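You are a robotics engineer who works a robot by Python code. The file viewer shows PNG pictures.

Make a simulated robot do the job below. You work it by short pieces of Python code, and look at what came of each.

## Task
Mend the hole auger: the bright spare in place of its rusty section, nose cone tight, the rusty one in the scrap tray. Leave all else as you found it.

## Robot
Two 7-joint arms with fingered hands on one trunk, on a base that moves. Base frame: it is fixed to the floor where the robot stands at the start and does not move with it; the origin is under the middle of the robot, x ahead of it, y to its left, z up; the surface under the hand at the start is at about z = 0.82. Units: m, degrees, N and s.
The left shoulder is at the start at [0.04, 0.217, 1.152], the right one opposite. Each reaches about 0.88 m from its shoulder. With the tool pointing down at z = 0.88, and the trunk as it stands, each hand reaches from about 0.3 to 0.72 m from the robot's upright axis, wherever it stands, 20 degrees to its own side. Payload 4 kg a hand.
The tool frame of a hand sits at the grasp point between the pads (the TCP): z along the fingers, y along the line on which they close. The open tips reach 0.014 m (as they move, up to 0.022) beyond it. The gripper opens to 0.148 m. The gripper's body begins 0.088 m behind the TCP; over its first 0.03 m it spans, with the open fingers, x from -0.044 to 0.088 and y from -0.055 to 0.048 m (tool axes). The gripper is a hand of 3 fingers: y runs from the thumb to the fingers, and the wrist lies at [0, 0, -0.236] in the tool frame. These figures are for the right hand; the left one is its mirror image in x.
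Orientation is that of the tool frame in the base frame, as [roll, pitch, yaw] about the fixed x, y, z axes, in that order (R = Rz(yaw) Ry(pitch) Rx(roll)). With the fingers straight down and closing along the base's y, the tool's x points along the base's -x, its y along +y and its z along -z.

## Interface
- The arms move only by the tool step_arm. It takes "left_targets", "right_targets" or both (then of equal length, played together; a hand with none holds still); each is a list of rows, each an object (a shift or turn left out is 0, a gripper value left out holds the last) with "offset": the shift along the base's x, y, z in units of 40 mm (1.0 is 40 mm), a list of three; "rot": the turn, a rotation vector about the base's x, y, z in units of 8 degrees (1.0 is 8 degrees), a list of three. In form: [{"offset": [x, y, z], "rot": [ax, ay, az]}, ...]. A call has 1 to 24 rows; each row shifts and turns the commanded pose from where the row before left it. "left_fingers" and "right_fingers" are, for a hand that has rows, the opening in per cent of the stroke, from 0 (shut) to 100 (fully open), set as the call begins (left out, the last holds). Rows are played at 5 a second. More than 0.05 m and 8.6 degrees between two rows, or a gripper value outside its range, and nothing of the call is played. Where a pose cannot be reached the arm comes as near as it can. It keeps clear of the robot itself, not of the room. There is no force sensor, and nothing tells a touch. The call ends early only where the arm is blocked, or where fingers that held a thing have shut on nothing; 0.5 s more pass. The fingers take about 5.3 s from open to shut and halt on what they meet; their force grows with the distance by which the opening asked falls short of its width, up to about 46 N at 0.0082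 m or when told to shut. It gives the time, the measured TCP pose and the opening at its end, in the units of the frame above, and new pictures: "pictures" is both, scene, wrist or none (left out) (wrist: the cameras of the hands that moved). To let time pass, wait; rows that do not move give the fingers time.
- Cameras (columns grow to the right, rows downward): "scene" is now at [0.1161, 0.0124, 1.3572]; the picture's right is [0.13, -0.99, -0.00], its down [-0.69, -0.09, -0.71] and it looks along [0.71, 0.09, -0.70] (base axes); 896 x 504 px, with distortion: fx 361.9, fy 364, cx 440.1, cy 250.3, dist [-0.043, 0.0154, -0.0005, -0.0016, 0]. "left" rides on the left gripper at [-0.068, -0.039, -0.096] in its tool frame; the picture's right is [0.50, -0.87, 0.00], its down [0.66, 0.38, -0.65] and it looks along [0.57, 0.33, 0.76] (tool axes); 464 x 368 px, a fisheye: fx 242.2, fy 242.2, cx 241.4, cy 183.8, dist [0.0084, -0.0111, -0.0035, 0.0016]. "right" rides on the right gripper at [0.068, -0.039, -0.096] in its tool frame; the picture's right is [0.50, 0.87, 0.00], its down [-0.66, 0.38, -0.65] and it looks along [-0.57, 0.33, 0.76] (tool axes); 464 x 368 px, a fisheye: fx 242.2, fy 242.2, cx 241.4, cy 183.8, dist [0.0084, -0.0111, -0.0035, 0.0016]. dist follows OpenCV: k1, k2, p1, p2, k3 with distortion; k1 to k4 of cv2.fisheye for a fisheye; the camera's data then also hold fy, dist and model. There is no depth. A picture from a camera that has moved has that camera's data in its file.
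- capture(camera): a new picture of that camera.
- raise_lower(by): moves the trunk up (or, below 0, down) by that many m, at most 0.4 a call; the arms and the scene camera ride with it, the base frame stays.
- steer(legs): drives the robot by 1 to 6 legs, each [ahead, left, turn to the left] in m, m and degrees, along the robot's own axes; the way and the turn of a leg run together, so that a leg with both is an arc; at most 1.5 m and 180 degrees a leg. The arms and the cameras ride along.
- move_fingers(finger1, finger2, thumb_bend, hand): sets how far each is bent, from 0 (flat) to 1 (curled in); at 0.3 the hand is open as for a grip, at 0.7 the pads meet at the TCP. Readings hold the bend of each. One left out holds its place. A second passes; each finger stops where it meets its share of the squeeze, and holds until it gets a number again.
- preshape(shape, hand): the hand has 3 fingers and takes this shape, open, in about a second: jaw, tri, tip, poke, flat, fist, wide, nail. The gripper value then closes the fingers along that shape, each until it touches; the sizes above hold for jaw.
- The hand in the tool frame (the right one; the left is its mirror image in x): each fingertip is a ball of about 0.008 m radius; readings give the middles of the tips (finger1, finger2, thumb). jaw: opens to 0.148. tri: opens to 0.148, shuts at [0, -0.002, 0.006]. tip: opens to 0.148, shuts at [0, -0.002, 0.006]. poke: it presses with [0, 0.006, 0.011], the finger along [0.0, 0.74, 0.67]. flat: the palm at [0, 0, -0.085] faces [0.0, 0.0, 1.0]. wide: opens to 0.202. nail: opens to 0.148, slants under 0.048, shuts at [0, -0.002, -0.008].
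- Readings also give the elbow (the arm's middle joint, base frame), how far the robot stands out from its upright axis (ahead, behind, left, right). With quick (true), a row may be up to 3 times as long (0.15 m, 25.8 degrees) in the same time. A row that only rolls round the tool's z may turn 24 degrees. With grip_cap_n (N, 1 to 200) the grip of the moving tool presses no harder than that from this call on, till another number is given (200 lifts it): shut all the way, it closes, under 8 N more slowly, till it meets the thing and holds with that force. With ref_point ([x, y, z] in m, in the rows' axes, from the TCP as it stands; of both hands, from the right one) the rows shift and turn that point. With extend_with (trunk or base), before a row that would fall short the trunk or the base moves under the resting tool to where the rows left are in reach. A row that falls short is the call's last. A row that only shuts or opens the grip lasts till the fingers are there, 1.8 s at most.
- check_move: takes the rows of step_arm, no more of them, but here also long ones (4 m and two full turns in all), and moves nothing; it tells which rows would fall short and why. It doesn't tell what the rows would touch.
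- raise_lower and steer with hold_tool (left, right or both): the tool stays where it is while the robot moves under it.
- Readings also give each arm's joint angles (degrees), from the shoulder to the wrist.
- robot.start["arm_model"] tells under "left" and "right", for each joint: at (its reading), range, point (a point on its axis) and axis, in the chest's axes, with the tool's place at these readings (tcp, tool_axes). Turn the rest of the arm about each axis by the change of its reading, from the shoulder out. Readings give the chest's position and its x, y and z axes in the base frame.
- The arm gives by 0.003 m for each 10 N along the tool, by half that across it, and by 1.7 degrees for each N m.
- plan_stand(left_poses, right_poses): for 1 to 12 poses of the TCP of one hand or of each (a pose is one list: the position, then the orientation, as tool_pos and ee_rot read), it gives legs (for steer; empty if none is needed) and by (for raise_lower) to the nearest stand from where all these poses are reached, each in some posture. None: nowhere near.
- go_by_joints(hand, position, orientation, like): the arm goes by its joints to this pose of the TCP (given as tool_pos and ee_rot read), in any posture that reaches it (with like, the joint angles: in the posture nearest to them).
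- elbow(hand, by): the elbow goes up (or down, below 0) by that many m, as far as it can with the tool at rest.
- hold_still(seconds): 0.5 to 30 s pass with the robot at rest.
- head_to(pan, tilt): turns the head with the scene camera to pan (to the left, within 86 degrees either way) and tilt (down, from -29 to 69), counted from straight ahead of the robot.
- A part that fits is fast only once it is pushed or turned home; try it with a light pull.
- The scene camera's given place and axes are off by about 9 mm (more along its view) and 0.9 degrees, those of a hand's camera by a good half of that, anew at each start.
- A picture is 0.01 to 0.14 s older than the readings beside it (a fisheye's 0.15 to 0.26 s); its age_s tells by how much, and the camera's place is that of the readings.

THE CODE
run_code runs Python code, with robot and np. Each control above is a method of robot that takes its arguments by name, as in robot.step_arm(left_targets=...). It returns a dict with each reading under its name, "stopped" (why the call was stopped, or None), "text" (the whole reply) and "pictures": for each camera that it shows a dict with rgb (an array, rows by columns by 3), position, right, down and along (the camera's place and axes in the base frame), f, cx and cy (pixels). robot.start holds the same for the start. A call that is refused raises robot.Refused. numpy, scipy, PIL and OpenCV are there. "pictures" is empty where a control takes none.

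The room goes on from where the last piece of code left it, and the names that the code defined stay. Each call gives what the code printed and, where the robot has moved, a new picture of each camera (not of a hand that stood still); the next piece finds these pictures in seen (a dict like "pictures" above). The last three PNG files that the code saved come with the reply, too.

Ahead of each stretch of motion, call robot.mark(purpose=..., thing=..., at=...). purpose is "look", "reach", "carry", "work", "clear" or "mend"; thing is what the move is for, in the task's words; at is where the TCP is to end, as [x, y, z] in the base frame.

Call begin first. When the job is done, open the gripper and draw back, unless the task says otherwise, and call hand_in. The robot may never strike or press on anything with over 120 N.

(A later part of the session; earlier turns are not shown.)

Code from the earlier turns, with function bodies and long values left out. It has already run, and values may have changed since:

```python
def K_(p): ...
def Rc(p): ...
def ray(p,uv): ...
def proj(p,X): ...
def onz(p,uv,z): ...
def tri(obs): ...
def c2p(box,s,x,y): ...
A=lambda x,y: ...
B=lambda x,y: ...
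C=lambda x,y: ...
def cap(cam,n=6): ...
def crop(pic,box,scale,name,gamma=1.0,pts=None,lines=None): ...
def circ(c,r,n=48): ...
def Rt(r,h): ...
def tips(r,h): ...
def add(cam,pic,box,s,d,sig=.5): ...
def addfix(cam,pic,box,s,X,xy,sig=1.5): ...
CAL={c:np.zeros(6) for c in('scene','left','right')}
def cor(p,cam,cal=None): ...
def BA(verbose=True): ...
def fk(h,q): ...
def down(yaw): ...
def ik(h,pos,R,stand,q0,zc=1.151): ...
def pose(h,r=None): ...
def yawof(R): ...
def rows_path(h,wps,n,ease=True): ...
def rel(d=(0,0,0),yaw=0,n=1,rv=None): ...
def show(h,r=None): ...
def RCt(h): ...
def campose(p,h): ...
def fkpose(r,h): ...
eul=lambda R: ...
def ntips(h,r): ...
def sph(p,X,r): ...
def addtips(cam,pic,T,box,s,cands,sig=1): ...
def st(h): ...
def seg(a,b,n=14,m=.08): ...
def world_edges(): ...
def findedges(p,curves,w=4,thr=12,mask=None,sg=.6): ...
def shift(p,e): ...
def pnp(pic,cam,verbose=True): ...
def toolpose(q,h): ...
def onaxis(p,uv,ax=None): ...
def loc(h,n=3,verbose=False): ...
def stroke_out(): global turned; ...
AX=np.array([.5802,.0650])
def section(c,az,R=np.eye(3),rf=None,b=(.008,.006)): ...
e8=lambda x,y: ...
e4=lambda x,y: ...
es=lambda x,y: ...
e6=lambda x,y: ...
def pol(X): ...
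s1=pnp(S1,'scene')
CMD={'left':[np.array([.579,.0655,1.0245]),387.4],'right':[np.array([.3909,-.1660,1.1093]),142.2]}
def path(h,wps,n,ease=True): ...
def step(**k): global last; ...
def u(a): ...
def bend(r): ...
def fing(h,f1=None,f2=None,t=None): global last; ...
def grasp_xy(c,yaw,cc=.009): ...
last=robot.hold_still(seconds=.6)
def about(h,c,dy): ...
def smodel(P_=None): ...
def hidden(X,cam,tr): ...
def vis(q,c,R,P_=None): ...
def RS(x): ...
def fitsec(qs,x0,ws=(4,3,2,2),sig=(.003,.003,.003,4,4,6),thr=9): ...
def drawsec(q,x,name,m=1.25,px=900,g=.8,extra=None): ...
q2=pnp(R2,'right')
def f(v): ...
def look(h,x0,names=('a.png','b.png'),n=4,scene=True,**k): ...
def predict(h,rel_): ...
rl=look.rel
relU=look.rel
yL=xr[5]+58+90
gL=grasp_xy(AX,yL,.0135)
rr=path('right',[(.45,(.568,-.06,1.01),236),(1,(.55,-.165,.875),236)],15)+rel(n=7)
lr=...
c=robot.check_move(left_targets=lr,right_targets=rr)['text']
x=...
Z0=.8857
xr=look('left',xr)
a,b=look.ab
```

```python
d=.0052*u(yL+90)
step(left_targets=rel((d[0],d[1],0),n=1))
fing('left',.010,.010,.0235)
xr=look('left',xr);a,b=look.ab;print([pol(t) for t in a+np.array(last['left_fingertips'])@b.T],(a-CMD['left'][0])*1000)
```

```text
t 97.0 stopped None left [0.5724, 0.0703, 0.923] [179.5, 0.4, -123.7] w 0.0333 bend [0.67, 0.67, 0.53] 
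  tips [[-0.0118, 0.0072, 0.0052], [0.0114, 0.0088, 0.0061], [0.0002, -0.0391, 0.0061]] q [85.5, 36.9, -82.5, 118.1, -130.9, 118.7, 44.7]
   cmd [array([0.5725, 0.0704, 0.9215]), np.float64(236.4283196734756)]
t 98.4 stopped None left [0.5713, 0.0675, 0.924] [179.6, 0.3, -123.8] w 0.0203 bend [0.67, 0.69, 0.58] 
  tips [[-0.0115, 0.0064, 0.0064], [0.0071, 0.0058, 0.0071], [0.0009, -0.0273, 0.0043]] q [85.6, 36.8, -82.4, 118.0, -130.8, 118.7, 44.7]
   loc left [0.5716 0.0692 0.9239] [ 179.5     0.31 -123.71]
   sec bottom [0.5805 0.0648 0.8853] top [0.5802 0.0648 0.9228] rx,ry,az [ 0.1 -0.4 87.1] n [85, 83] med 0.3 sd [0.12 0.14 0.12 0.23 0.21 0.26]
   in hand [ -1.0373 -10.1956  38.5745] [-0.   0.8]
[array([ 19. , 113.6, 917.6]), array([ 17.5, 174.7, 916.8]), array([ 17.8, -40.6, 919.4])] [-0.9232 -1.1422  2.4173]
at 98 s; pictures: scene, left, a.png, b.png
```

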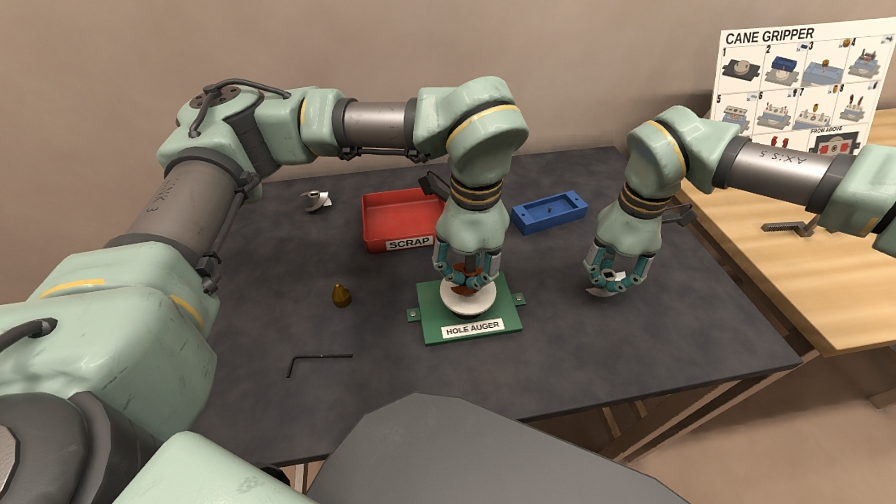

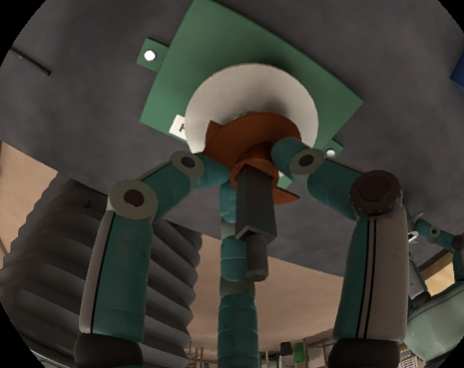

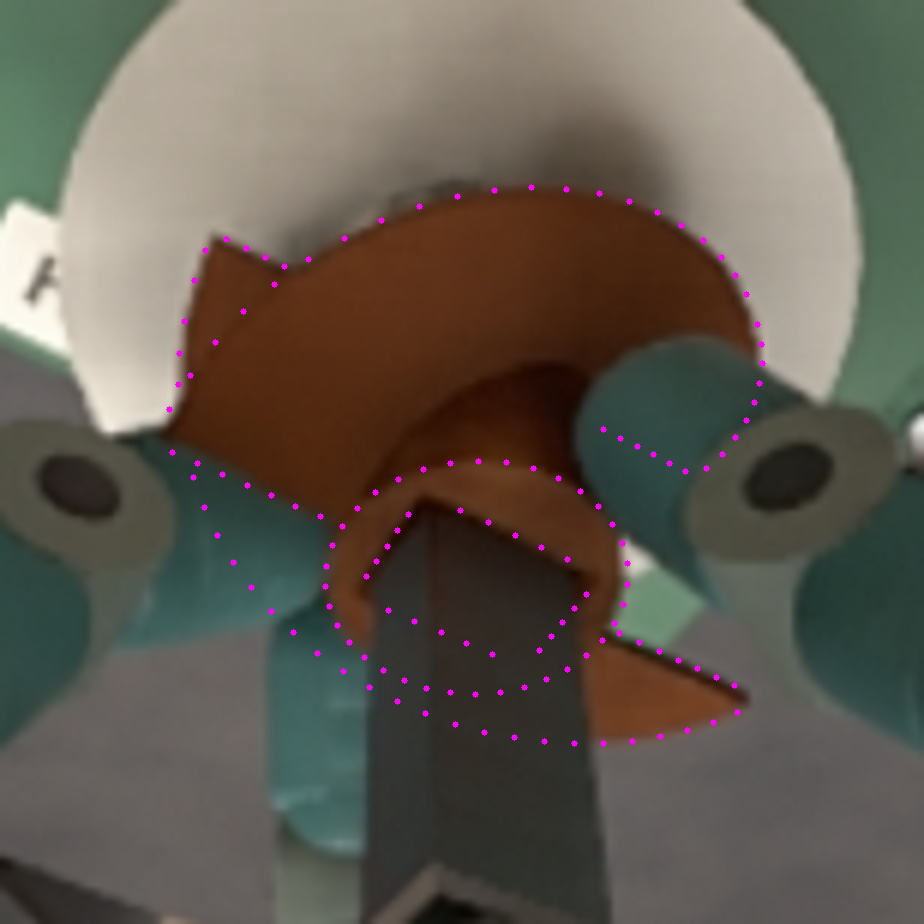

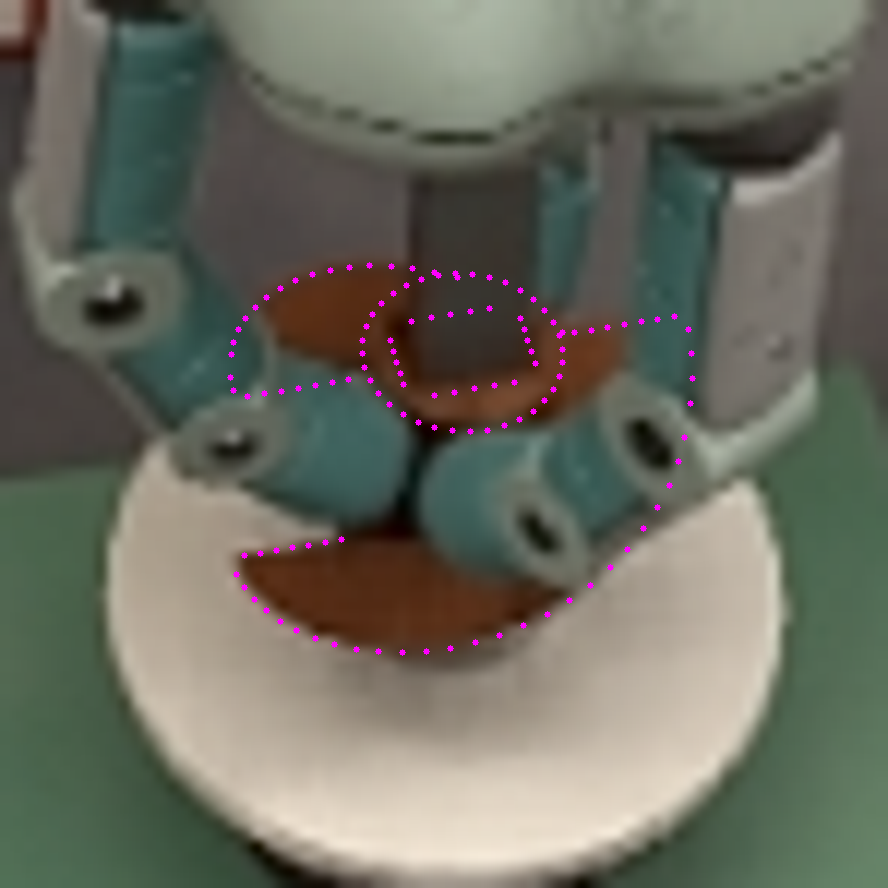

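```python
robot.mark(purpose='carry',thing='rusty section',at=[.805,.125,.862])
rl=look.rel;d=about('left',AX,-2)
step(left_targets=rel((d[0]-.001,d[1]-.0006,.002),yaw=-2,n=1)+rel((0,0,.008),n=2)+rel(n=1))
xr=look('left',xr+[0,0,last['left_tool_pos'][2]-.9235,0,0,-2],ws=(6,4,3,2,2));a,b=look.ab;print([pol(t) for t in a+np.array(last['left_fingertips'])@b.T],(a-CMD['left'][0])*1000)
```

```text
t 99.8 stopped None left [0.5721, 0.0681, 0.9309] [179.5, 0.3, -125.3] w 0.0212 bend [0.67, 0.67, 0.6] 
  tips [[-0.0116, 0.0075, 0.0074], [0.0085, 0.0068, 0.0085], [-0.0002, -0.0272, 0.0065]] q [86.7, 36.9, -82.3, 118.0, -129.8, 119.0, 43.1]
   cmd [array([0.5717, 0.0701, 0.9315]), np.float64(234.4283196734756)]
   loc left [0.5726 0.069  0.9306] [ 179.36    0.22 -125.29]
   sec bottom [0.5806 0.0649 0.8878] top [0.5796 0.0655 0.9253] rx,ry,az [-0.9 -1.5 84.9] n [75, 87] med 0.35 sd [0.14 0.12 0.12 0.22 0.25 0.31]
   in hand [-1.1558 -9.3286 42.7161] [-0.1  2.3]
[array([ 19.2, 111.7, 923.4]), array([ 18.2, 176.7, 922.2]), array([ 18.6, -38.2, 923.8])] [ 0.8992 -1.0813 -0.8556]
at 100 s; pictures: scene, left, a.png, b.png
```

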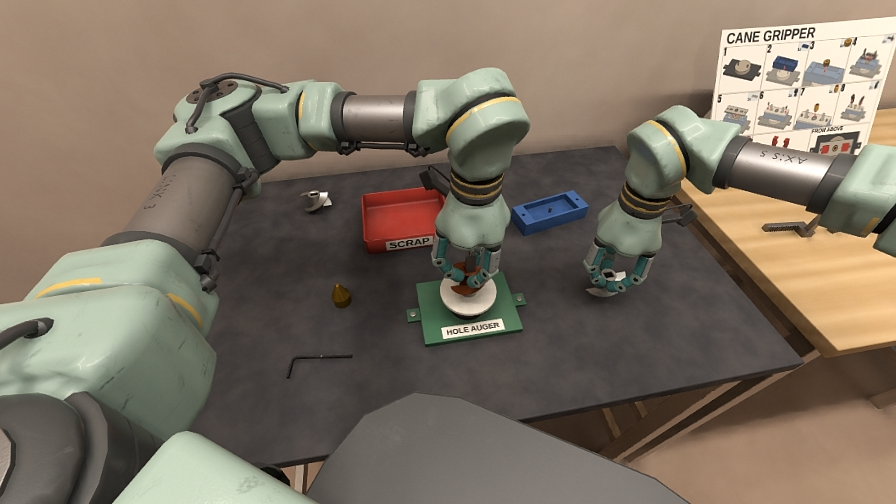

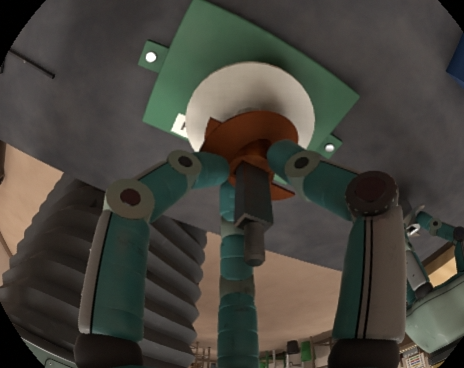

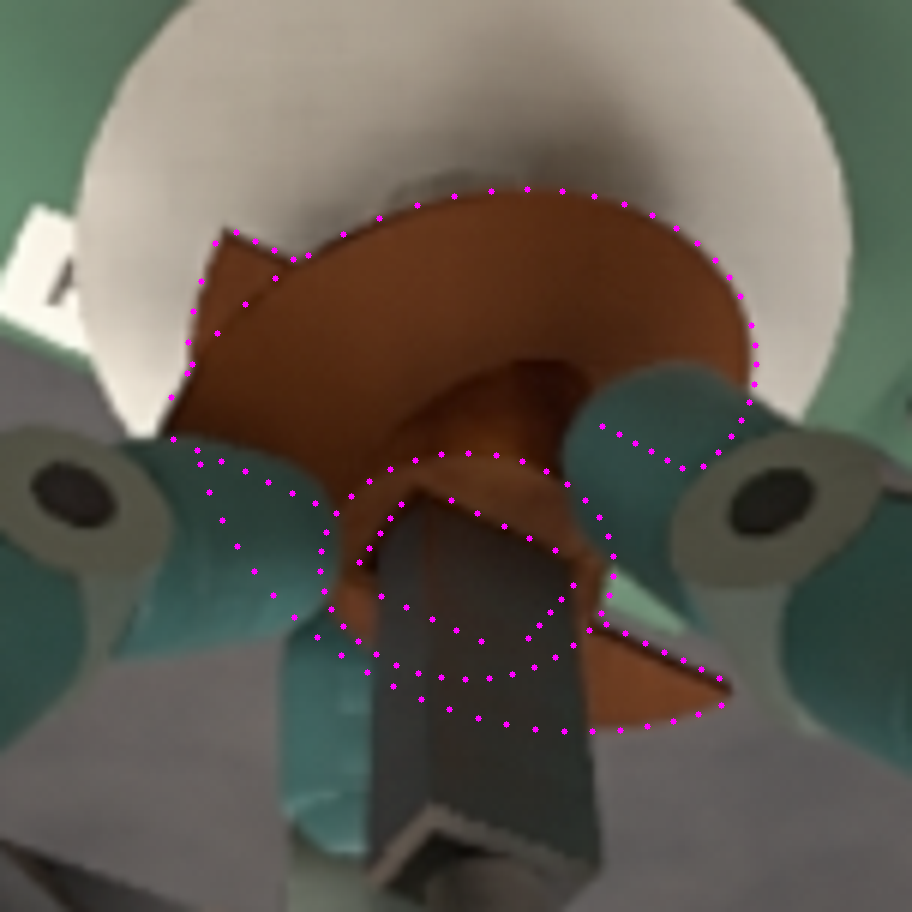

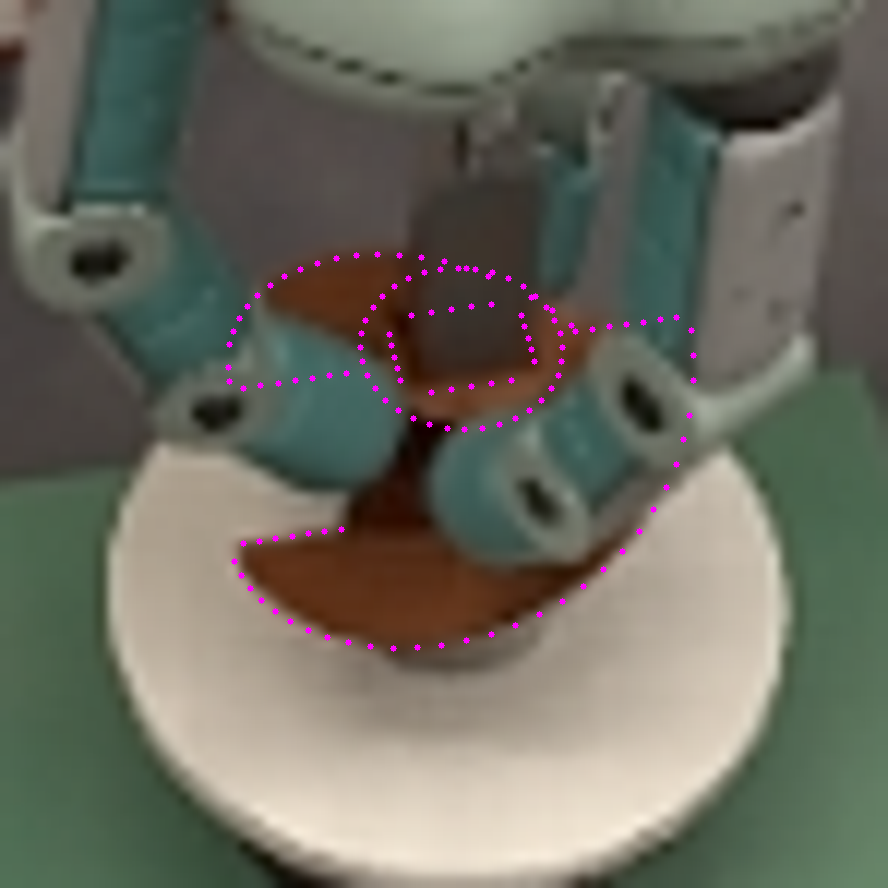

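```python
robot.mark(purpose='mend',thing='rusty section',at=[.573,.071,.920])
fing('left',.0135,.013,.033)
g1=grasp_xy(AX,230.5,.0128);g2=grasp_xy(AX,230.5,.009)
step(left_targets=path('left',[(.3,(*g1,.929),231),(.8,(*g1,.9192),230.5),(1,(*g2,.9188),230.5)],6,False)+rel(n=1),grip_cap_n=42)
xr=look('left',[*AX,Z0,0,0,85],ws=(6,4,3,2,2));a,b=look.ab;print([pol(t) for t in a+np.array(last['left_fingertips'])@b.T],(a-CMD['left'][0])*1000)
```

```text
t 101.0 stopped None left [0.573, 0.0683, 0.9315] [179.6, 0.3, -125.3] w 0.0285 bend [0.67, 0.67, 0.56] 
  tips [[-0.0118, 0.006, 0.0058], [0.0117, 0.0074, 0.006], [-0.0001, -0.0351, 0.0059]] q [86.8, 36.8, -82.3, 118.0, -129.9, 119.0, 43.1]
t 102.9 stopped None left [0.5711, 0.0716, 0.9212] [179.1, 0.1, -129.4] w 0.0276 bend [0.68, 0.67, 0.56] 
  tips [[-0.0109, 0.0072, 0.0047], [0.0113, 0.0072, 0.0058], [-0.0001, -0.0344, 0.0057]] q [85.9, 37.3, -83.5, 117.9, -129.8, 117.3, 39.4]
   cmd [array([0.5733, 0.0707, 0.9188]), np.float64(230.5)]
   loc left [0.5721 0.0723 0.9207] [ 179.29   -0.03 -129.41]
   sec bottom [0.5805 0.0646 0.8859] top [0.5804 0.0647 0.9234] rx,ry,az [-0.2 -0.3 86.9] n [86, 99] med 0.32 sd [0.12 0.1  0.1  0.18 0.19 0.22]
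   in hand [  0.5961 -11.8911  34.686 ] [0.  1.1]
[array([ 21.5, 108.5, 916.1]), array([ 21.2, 171.3, 915. ]), array([ 23.4, -38. , 914.6])] [-1.1794  1.5915  1.912 ]
at 103 s; pictures: scene, left, a.png, b.png
```

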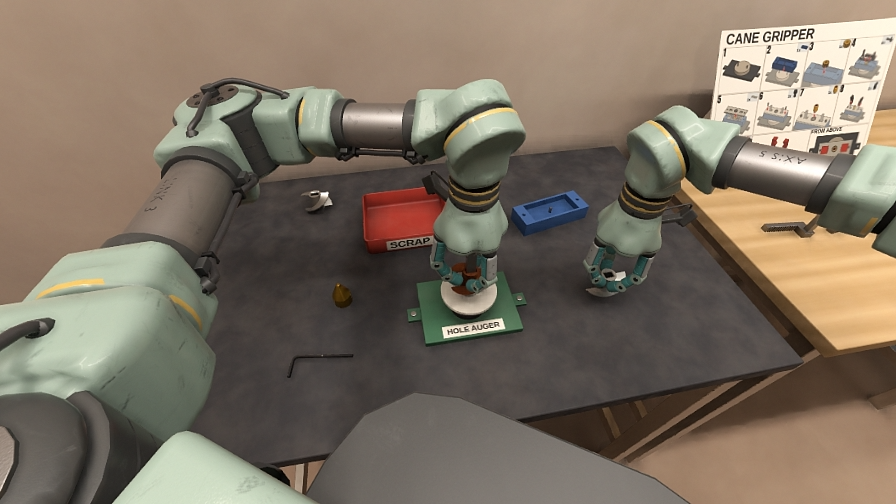

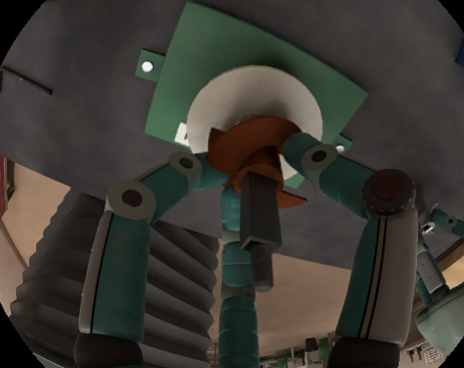

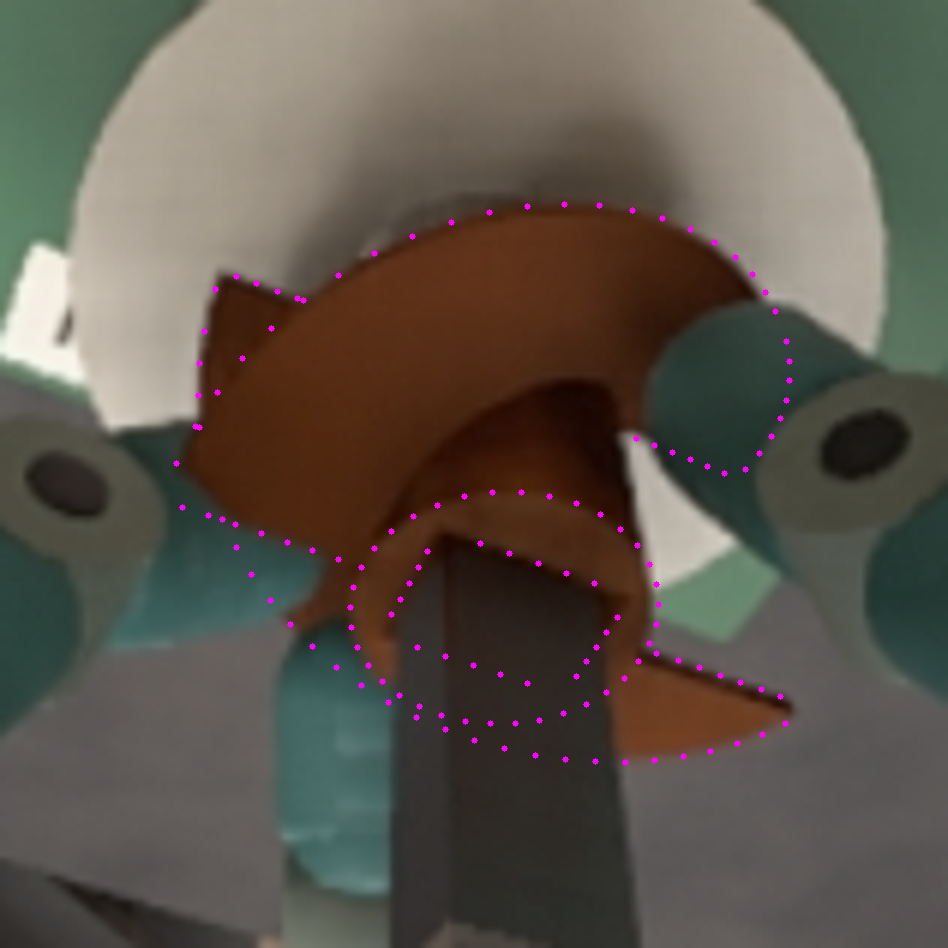

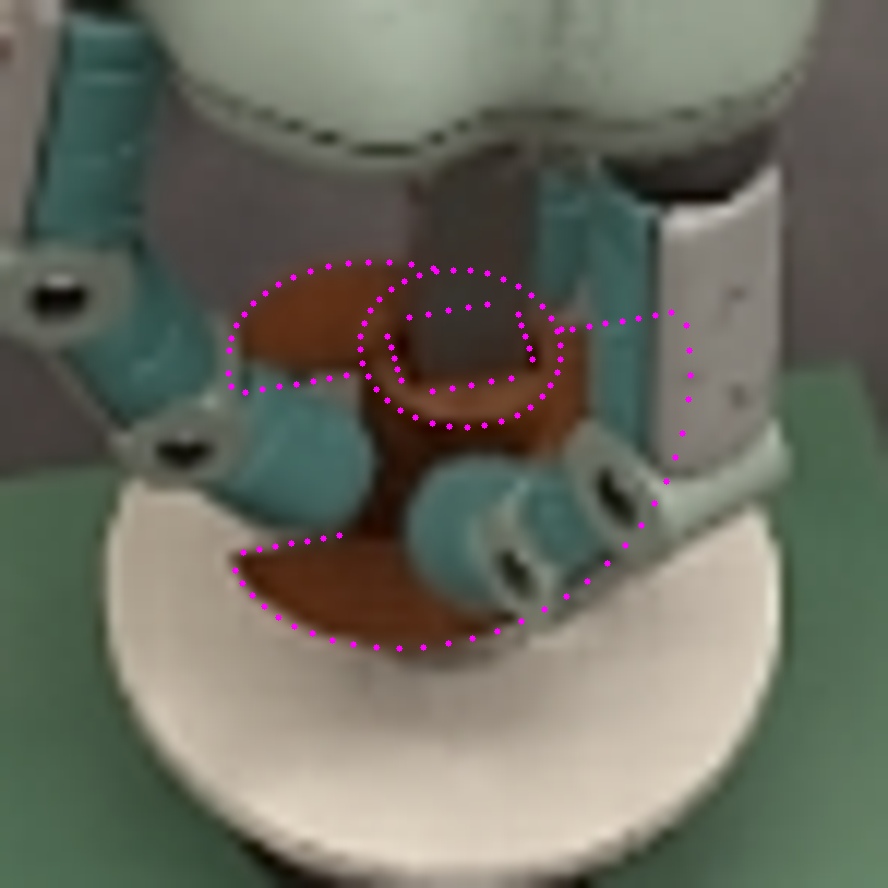

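```python
g2=grasp_xy(AX,240.5,.009)
step(left_targets=path('left',[(1,(*g2,.9205),240.5)],2,False)+rel(n=1))
xr=look('left',xr,names=('c.png','b.png'));a,b=look.ab;print([pol(t) for t in a+np.array(last['left_fingertips'])@b.T],(a-CMD['left'][0])*1000)
fing('left',.006,.006,.020)
xr=look('left',xr);a,b=look.ab;print([pol(t) for t in a+np.array(last['left_fingertips'])@b.T],(a-CMD['left'][0])*1000)
```

```text
t 104.1 stopped None left [0.572, 0.0676, 0.9203] [179.4, 0.1, -119.6] w 0.0324 bend [0.65, 0.68, 0.56] 
  tips [[-0.0119, 0.0109, 0.0075], [0.0093, 0.0089, 0.0043], [-0.0001, -0.0344, 0.0057]] q [84.9, 36.9, -81.9, 117.7, -131.2, 118.9, 48.4]
   cmd [array([0.5724, 0.0694, 0.9205]), np.float64(240.5)]
   loc left [0.5724 0.071  0.9227] [ 179.29   -0.11 -119.5 ]
   sec bottom [0.5802 0.0647 0.886 ] top [0.5801 0.065  0.9235] rx,ry,az [-0.4 -0.2 89.4] n [86, 95] med 0.25 sd [0.1  0.11 0.1  0.19 0.16 0.2 ]
   in hand [  1.578  -10.3784  36.5068] [-0.2  1.1]
[array([ 24.6, 118. , 915.3]), array([ 20.3, 173.5, 918.5]), array([ 24.6, -26.1, 916.5])] [-0.0063  1.5782  2.1708]
t 105.5 stopped None left [0.5712, 0.0681, 0.924] [179.3, -0.1, -119.4] w 0.0196 bend [0.69, 0.69, 0.61] 
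  tips [[-0.0089, 0.0073, 0.0059], [0.0058, 0.0068, 0.0074], [-0.0001, -0.0268, 0.0079]] q [85.0, 36.9, -81.7, 117.6, -130.9, 119.0, 48.4]
   loc left [0.573  0.069  0.9242] [ 179.33   -0.14 -119.39]
   sec bottom [0.5803 0.0647 0.8856] top [0.5798 0.0648 0.9231] rx,ry,az [-0.2 -0.9 88.7] n [85, 86] med 0.32 sd [0.13 0.1  0.12 0.18 0.23 0.21]
   in hand [-0.003  -8.9789 38.4654] [0.4 1.5]
[array([ 17.9, 121.3, 918.3]), array([ 16.3, 172. , 916.9]), array([ 18.5, -29.4, 916. ])] [ 0.5908 -0.4687  3.6799]
at 105 s; pictures: scene, left, c.png, a.png, b.png
```

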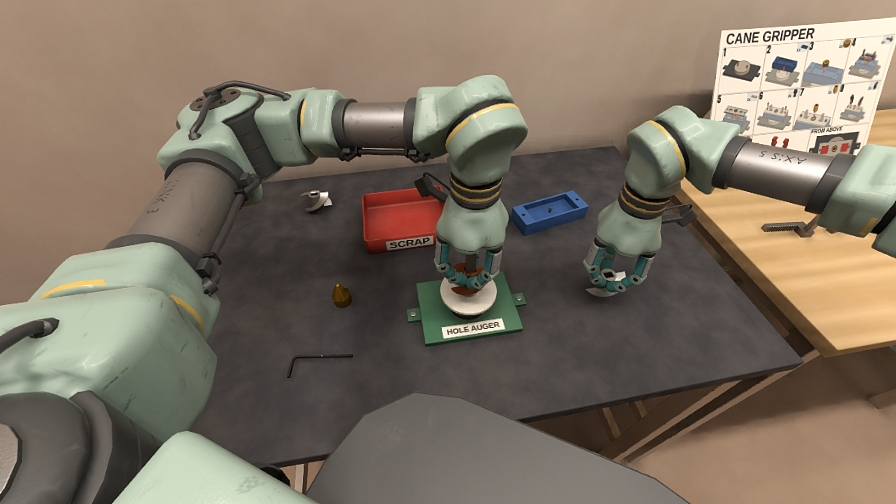

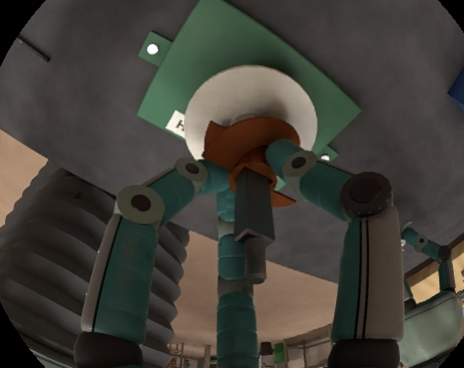

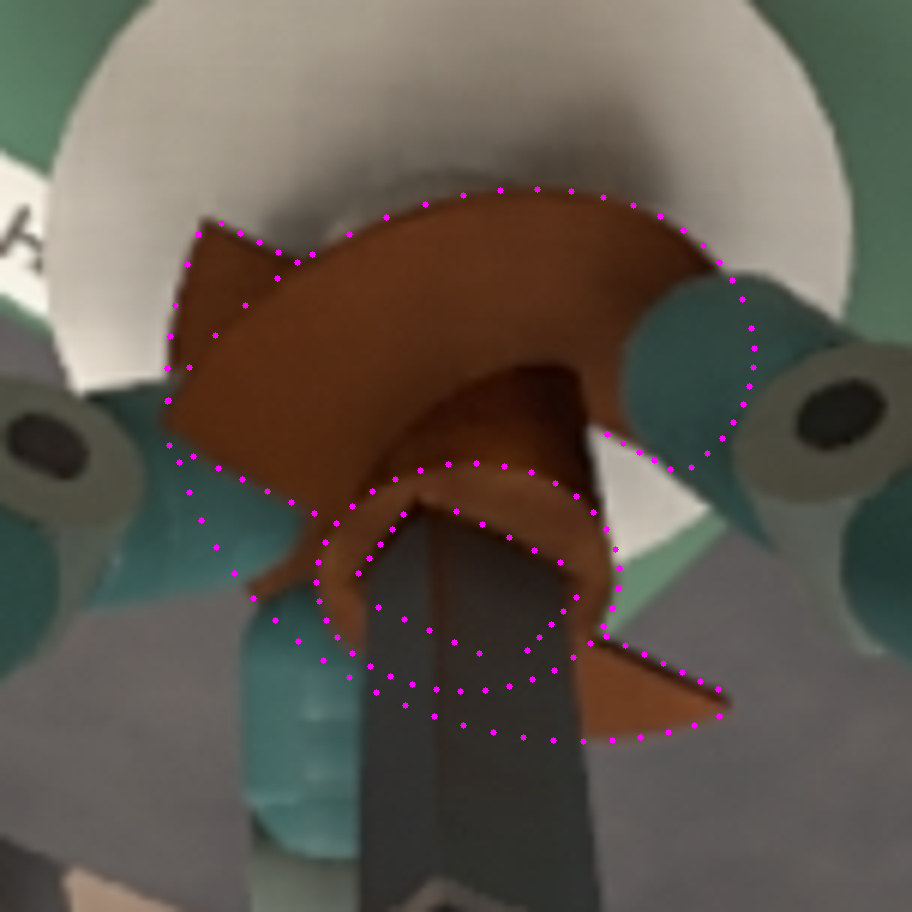

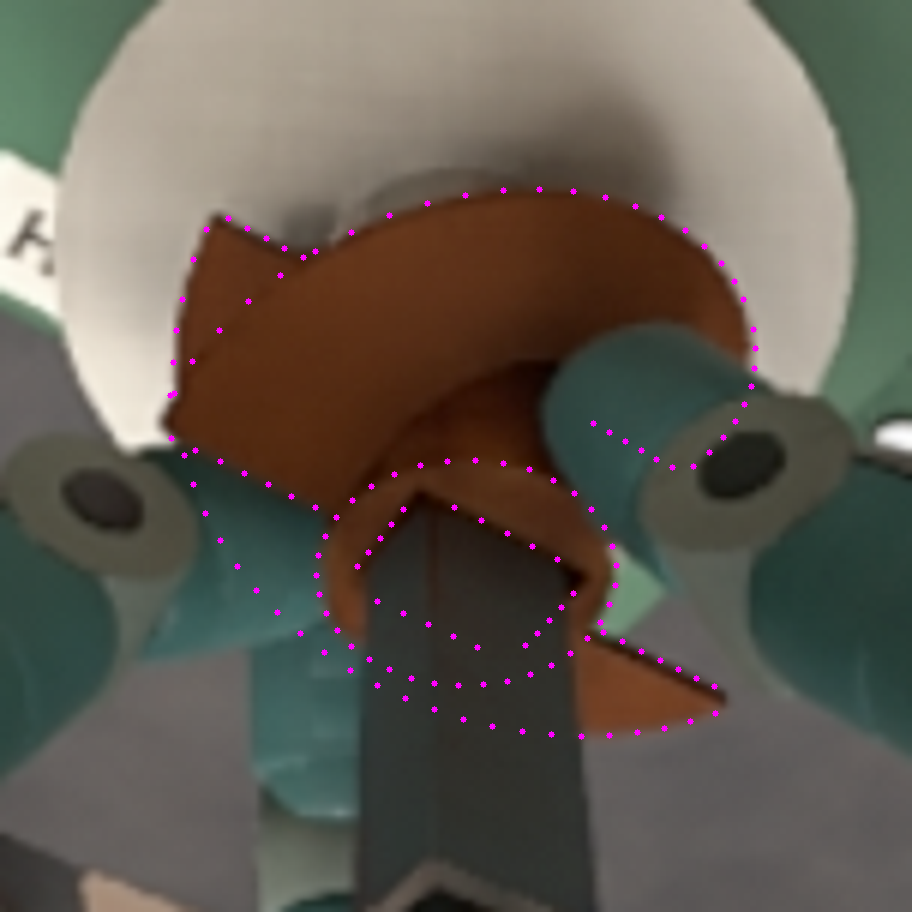

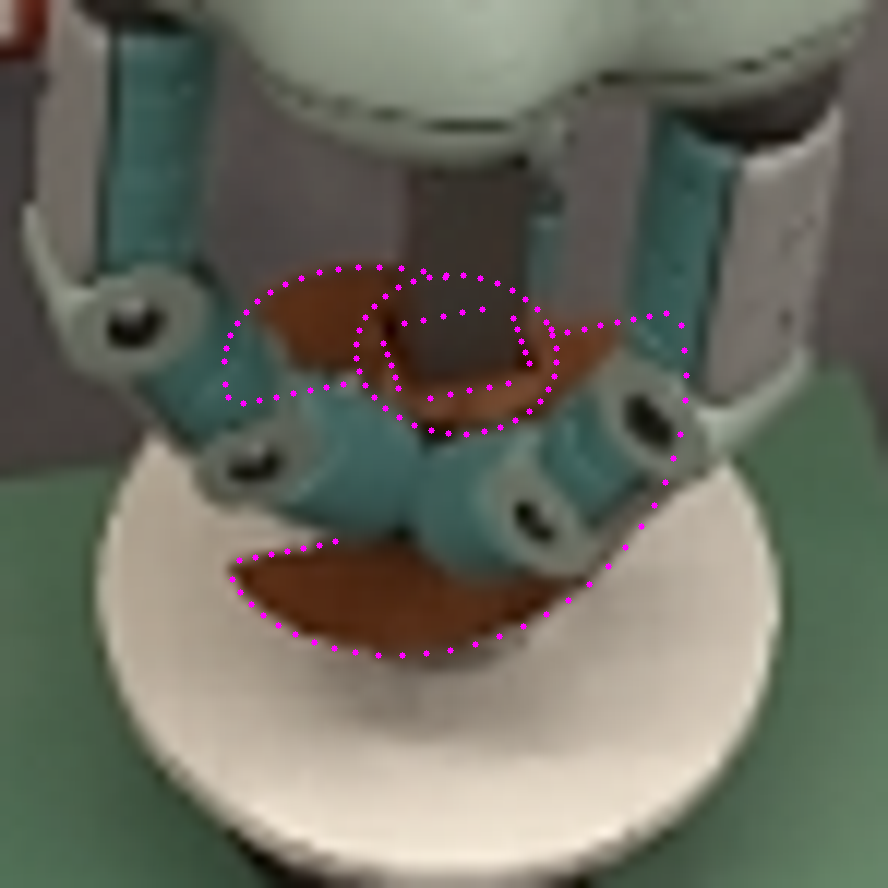

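```python
def rep(h):
    a,b=look.ab;print('   tips',[pol(t) for t in a+np.array(last[h+'_fingertips'])@b.T],'lag',(a-CMD[h][0])*1000)
robot.mark(purpose='carry',thing='rusty section',at=[.805,.125,.862])
d=about('left',AX,-3.5)
step(left_targets=rel((d[0]+.0008,d[1]-.0005,.003),rv=(.75,1.3,-3.5),n=2)+rel((0,0,.005),n=2)+rel(n=1))
xr=look('left',xr+[0,0,(last['left_tool_pos'][2]-.924)*.7,0,0,-3],ws=(6,4,3,2,2));rep('left')
```

```text
t 106.8 stopped None left [0.5741, 0.0685, 0.9262] [178.1, 0.3, -123.0] w 0.0178 bend [0.69, 0.67, 0.62] 
  tips [[-0.0088, 0.0057, 0.0047], [0.0078, 0.0076, 0.0089], [0.0001, -0.0248, 0.0075]] q [86.1, 36.8, -82.4, 116.5, -129.2, 119.1, 44.1]
   cmd [array([0.5735, 0.0694, 0.9285]), np.float64(237.0)]
   loc left [0.5736 0.0704 0.9274] [ 177.81   -0.22 -122.99]
   sec bottom [0.5806 0.0647 0.8873] top [0.5803 0.0647 0.9248] rx,ry,az [-0.1 -0.4 85.2] n [87, 83] med 0.3 sd [0.12 0.1  0.11 0.21 0.19 0.22]
   in hand [  0.8916 -10.5159  39.6965] [0.4 2.5]
   tips [array([ 17.4, 112.8, 922.9]), array([ 17.8, 169.7, 918.8]), array([ 16. , -30. , 918.9])] lag [ 0.1518  1.0386 -1.1126]
at 107 s; pictures: scene, left, a.png, b.png
```

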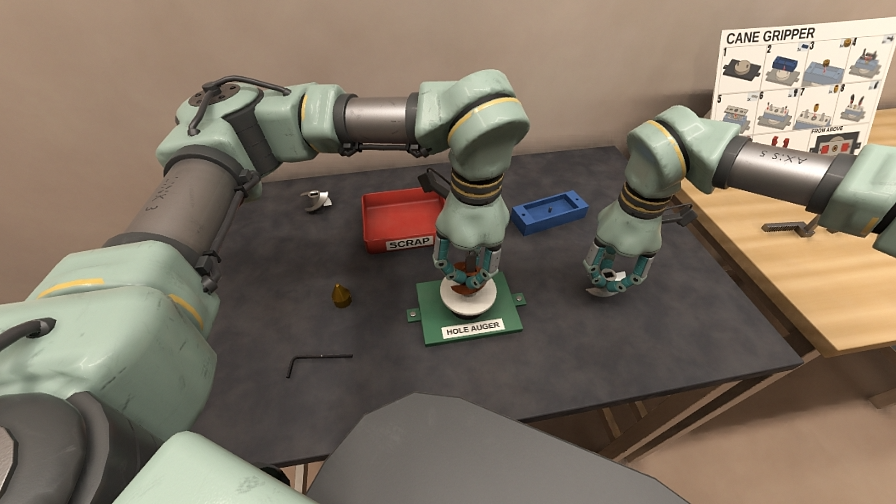

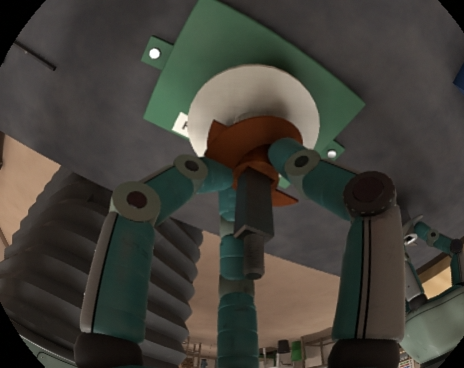

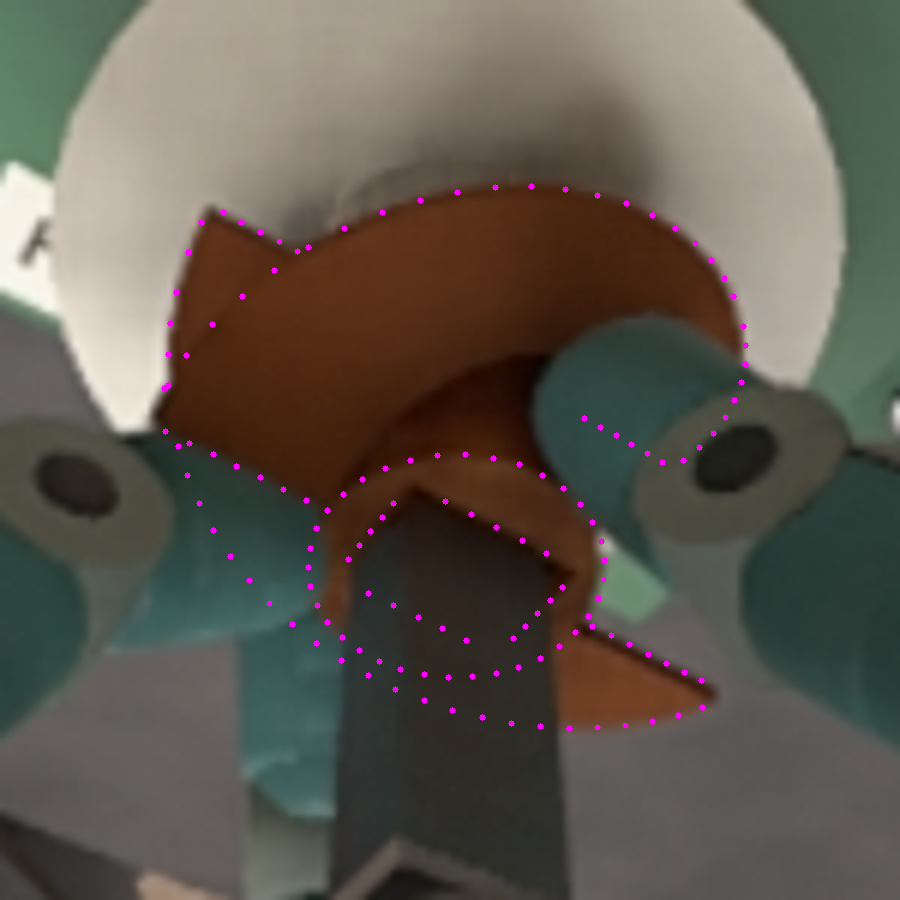

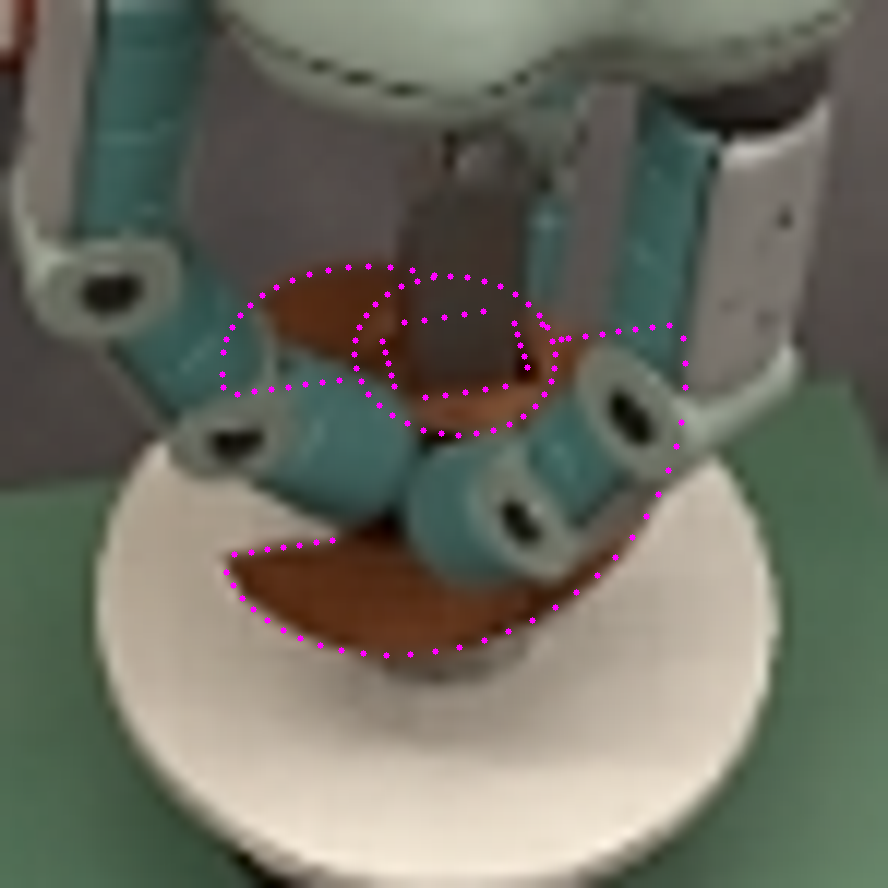

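```python
z_=last['left_tool_pos'][2]
step(left_targets=rel((0,0,.012),n=3)+rel(n=1))
xr=look('left',xr+[0,0,(last['left_tool_pos'][2]-z_)*.85,0,0,0],ws=(8,6,4,3,2,2));rep('left')
```

```text
t 108.2 stopped None left [0.573, 0.0684, 0.9387] [178.1, 0.3, -122.9] w 0.0182 bend [0.69, 0.67, 0.61] 
  tips [[-0.0085, 0.0058, 0.0049], [0.0074, 0.0071, 0.009], [-0.0003, -0.0253, 0.0065]] q [87.6, 36.6, -82.0, 116.4, -128.2, 120.1, 43.8]
   cmd [array([0.5735, 0.0694, 0.9405]), np.float64(237.0)]
   loc left [0.5732 0.07   0.938 ] [ 177.85    0.43 -122.81]
   sec bottom [0.581  0.0645 0.8976] top [0.5802 0.0644 0.9351] rx,ry,az [ 0.1 -1.1 85.7] n [90, 88] med 0.38 sd [0.14 0.12 0.11 0.21 0.24 0.23]
   in hand [  0.743  -10.9984  40.0153] [0.3 3. ]
   tips [array([ 17.1, 115.6, 933.4]), array([ 17.4, 170.5, 929.2]), array([ 16.5, -30.1, 930.6])] lag [-0.2382  0.6199 -2.5002]
at 108 s; pictures: scene, left, a.png, b.png
```

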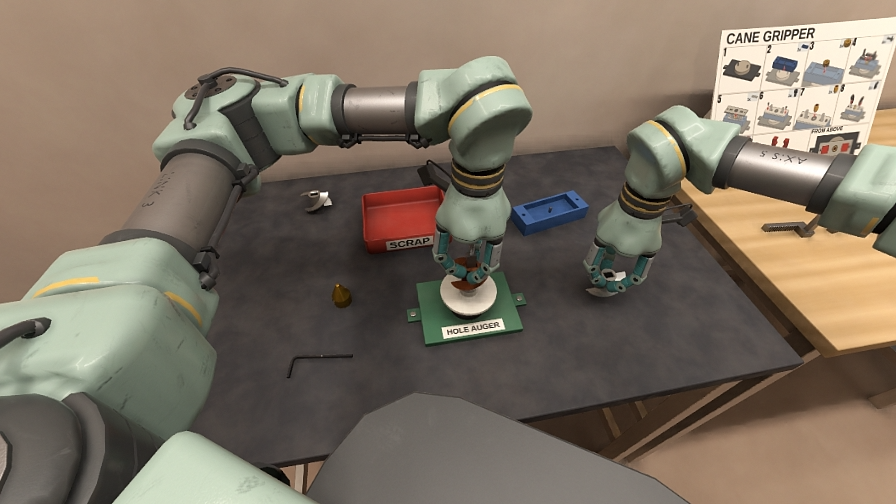

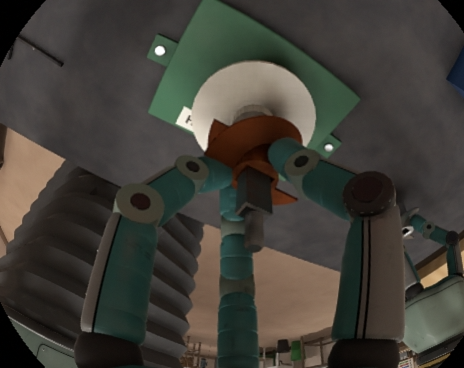

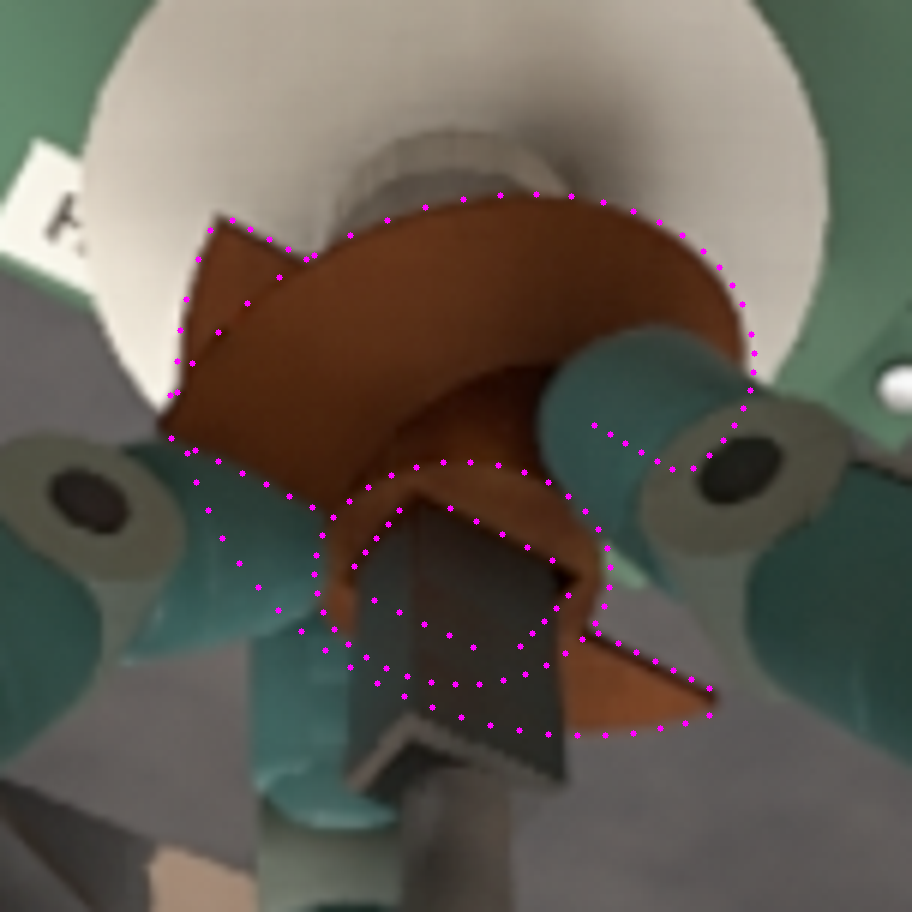

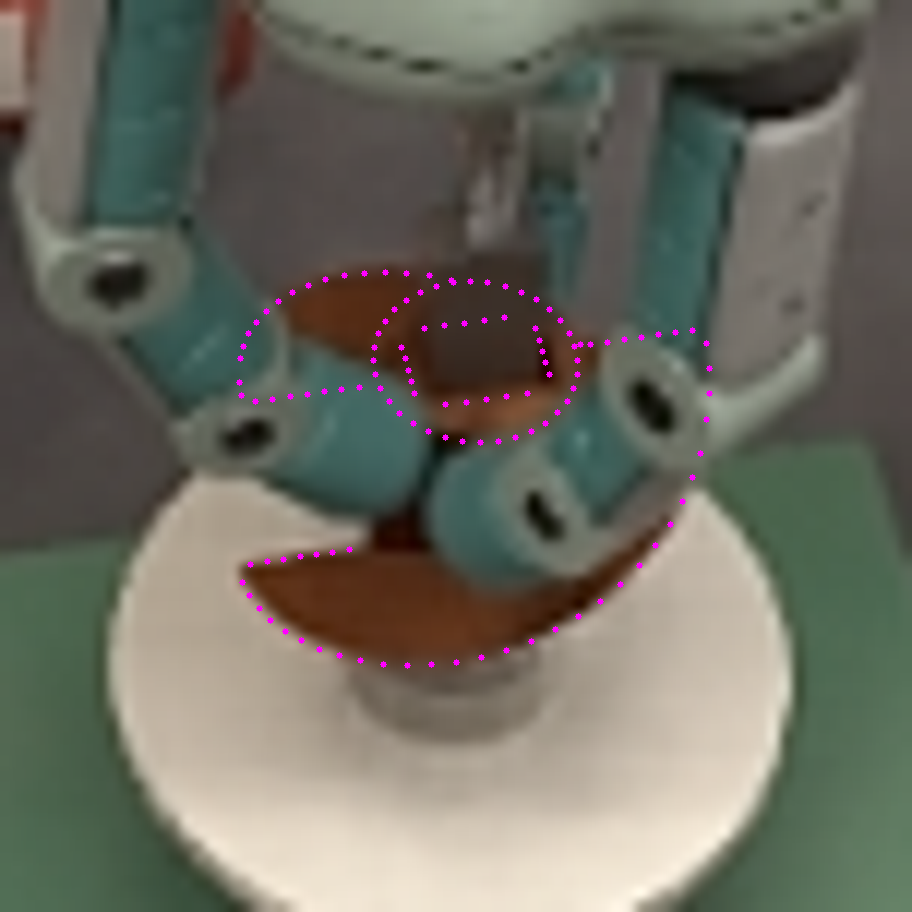

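```python
rl=look.rel
step(left_targets=rel((0,0,.04),n=6)+rel(n=1))
xr=look('left',predict('left',rl),ws=(8,6,4,3,2,2));rep('left')
if look.rel[0][2]<.0425:
    rl=look.rel
    step(left_targets=rel((0,0,.05),n=6)+rel(n=1))
    xr=look('left',predict('left',rl),ws=(8,6,4,3,2,2));rep('left')
cs=[c2p((210,110),3,*uv) for uv in[(455,253),(692,226),(729,358),(463,394)]]
for z in(.855,.86): print(np.array([onz(s1,c,z) for c in cs]))
print(np.array([onz(q2,c,.858) for c in [(30,91),(122,76)]]))
```

```text
t 110.2 stopped None left [0.5729, 0.0686, 0.9797] [178.0, 0.4, -122.9] w 0.0167 bend [0.69, 0.66, 0.6] 
  tips [[-0.0075, 0.0061, 0.005], [0.0095, 0.0078, 0.0094], [0.0003, -0.0254, 0.0058]] q [92.6, 36.3, -80.6, 115.3, -124.7, 123.5, 41.8]
   cmd [array([0.5735, 0.0694, 0.9805]), np.float64(237.0)]
   loc left [0.5729 0.0704 0.9802] [ 178.02    0.08 -122.9 ]
   sec bottom [0.5808 0.0657 0.9382] top [0.5786 0.064  0.9756] rx,ry,az [ 2.7 -3.3 85.6] n [106, 95] med 0.24 sd [0.11 0.09 0.09 0.17 0.19 0.26]
   in hand [ -0.2571 -10.639   41.6791] [4.  3.3]
   tips [array([ 17.4, 119.2, 975.5]), array([ 19.4, 174.4, 971.1]), array([ 16.1, -31.8, 973.6])] lag [-0.5496  1.04   -0.2604]
t 112.2 stopped None left [0.5746, 0.0664, 1.0303] [178.4, 0.1, -122.9] w 0.0169 bend [0.69, 0.65, 0.6] 
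  tips [[-0.0085, 0.0036, 0.0039], [0.0105, 0.0055, 0.011], [-0.0007, -0.0256, 0.0057]] q [99.0, 35.6, -79.6, 112.8, -121.0, 127.4, 38.8]
   cmd [array([0.5735, 0.0694, 1.0305]), np.float64(237.0)]
   loc left [0.5743 0.0686 1.0308] [ 178.31    0.2  -122.93]
   sec bottom [0.5862 0.0634 0.9872] top [0.5812 0.0606 1.0242] rx,ry,az [ 4.3 -7.6 83.8] n [104, 94] med 0.36 sd [0.14 0.16 0.1  0.27 0.24 0.45]
   in hand [ -1.9718 -14.0394  43.1994] [7.5 5.7]
   tips [array([  13.5,  108.9, 1027. ]), array([  16.6, -173. , 1019.9]), array([  18.5,  -31.3, 1024.3])] lag [ 0.865  -0.8085  0.2645]
[[0.8868 0.2075 0.855 ]
 [0.8728 0.0371 0.855 ]
 [0.7353 0.0472 0.855 ]
 [0.7471 0.2165 0.855 ]]
[[0.8804 0.2073 0.86  ]
 [0.8665 0.0386 0.86  ]
 [0.7304 0.0486 0.86  ]
 [0.7421 0.2162 0.86  ]]
[[0.8619 0.0369 0.858 ]
 [0.7119 0.0388 0.858 ]]
at 112 s; pictures: scene, left, a.png, b.png
```

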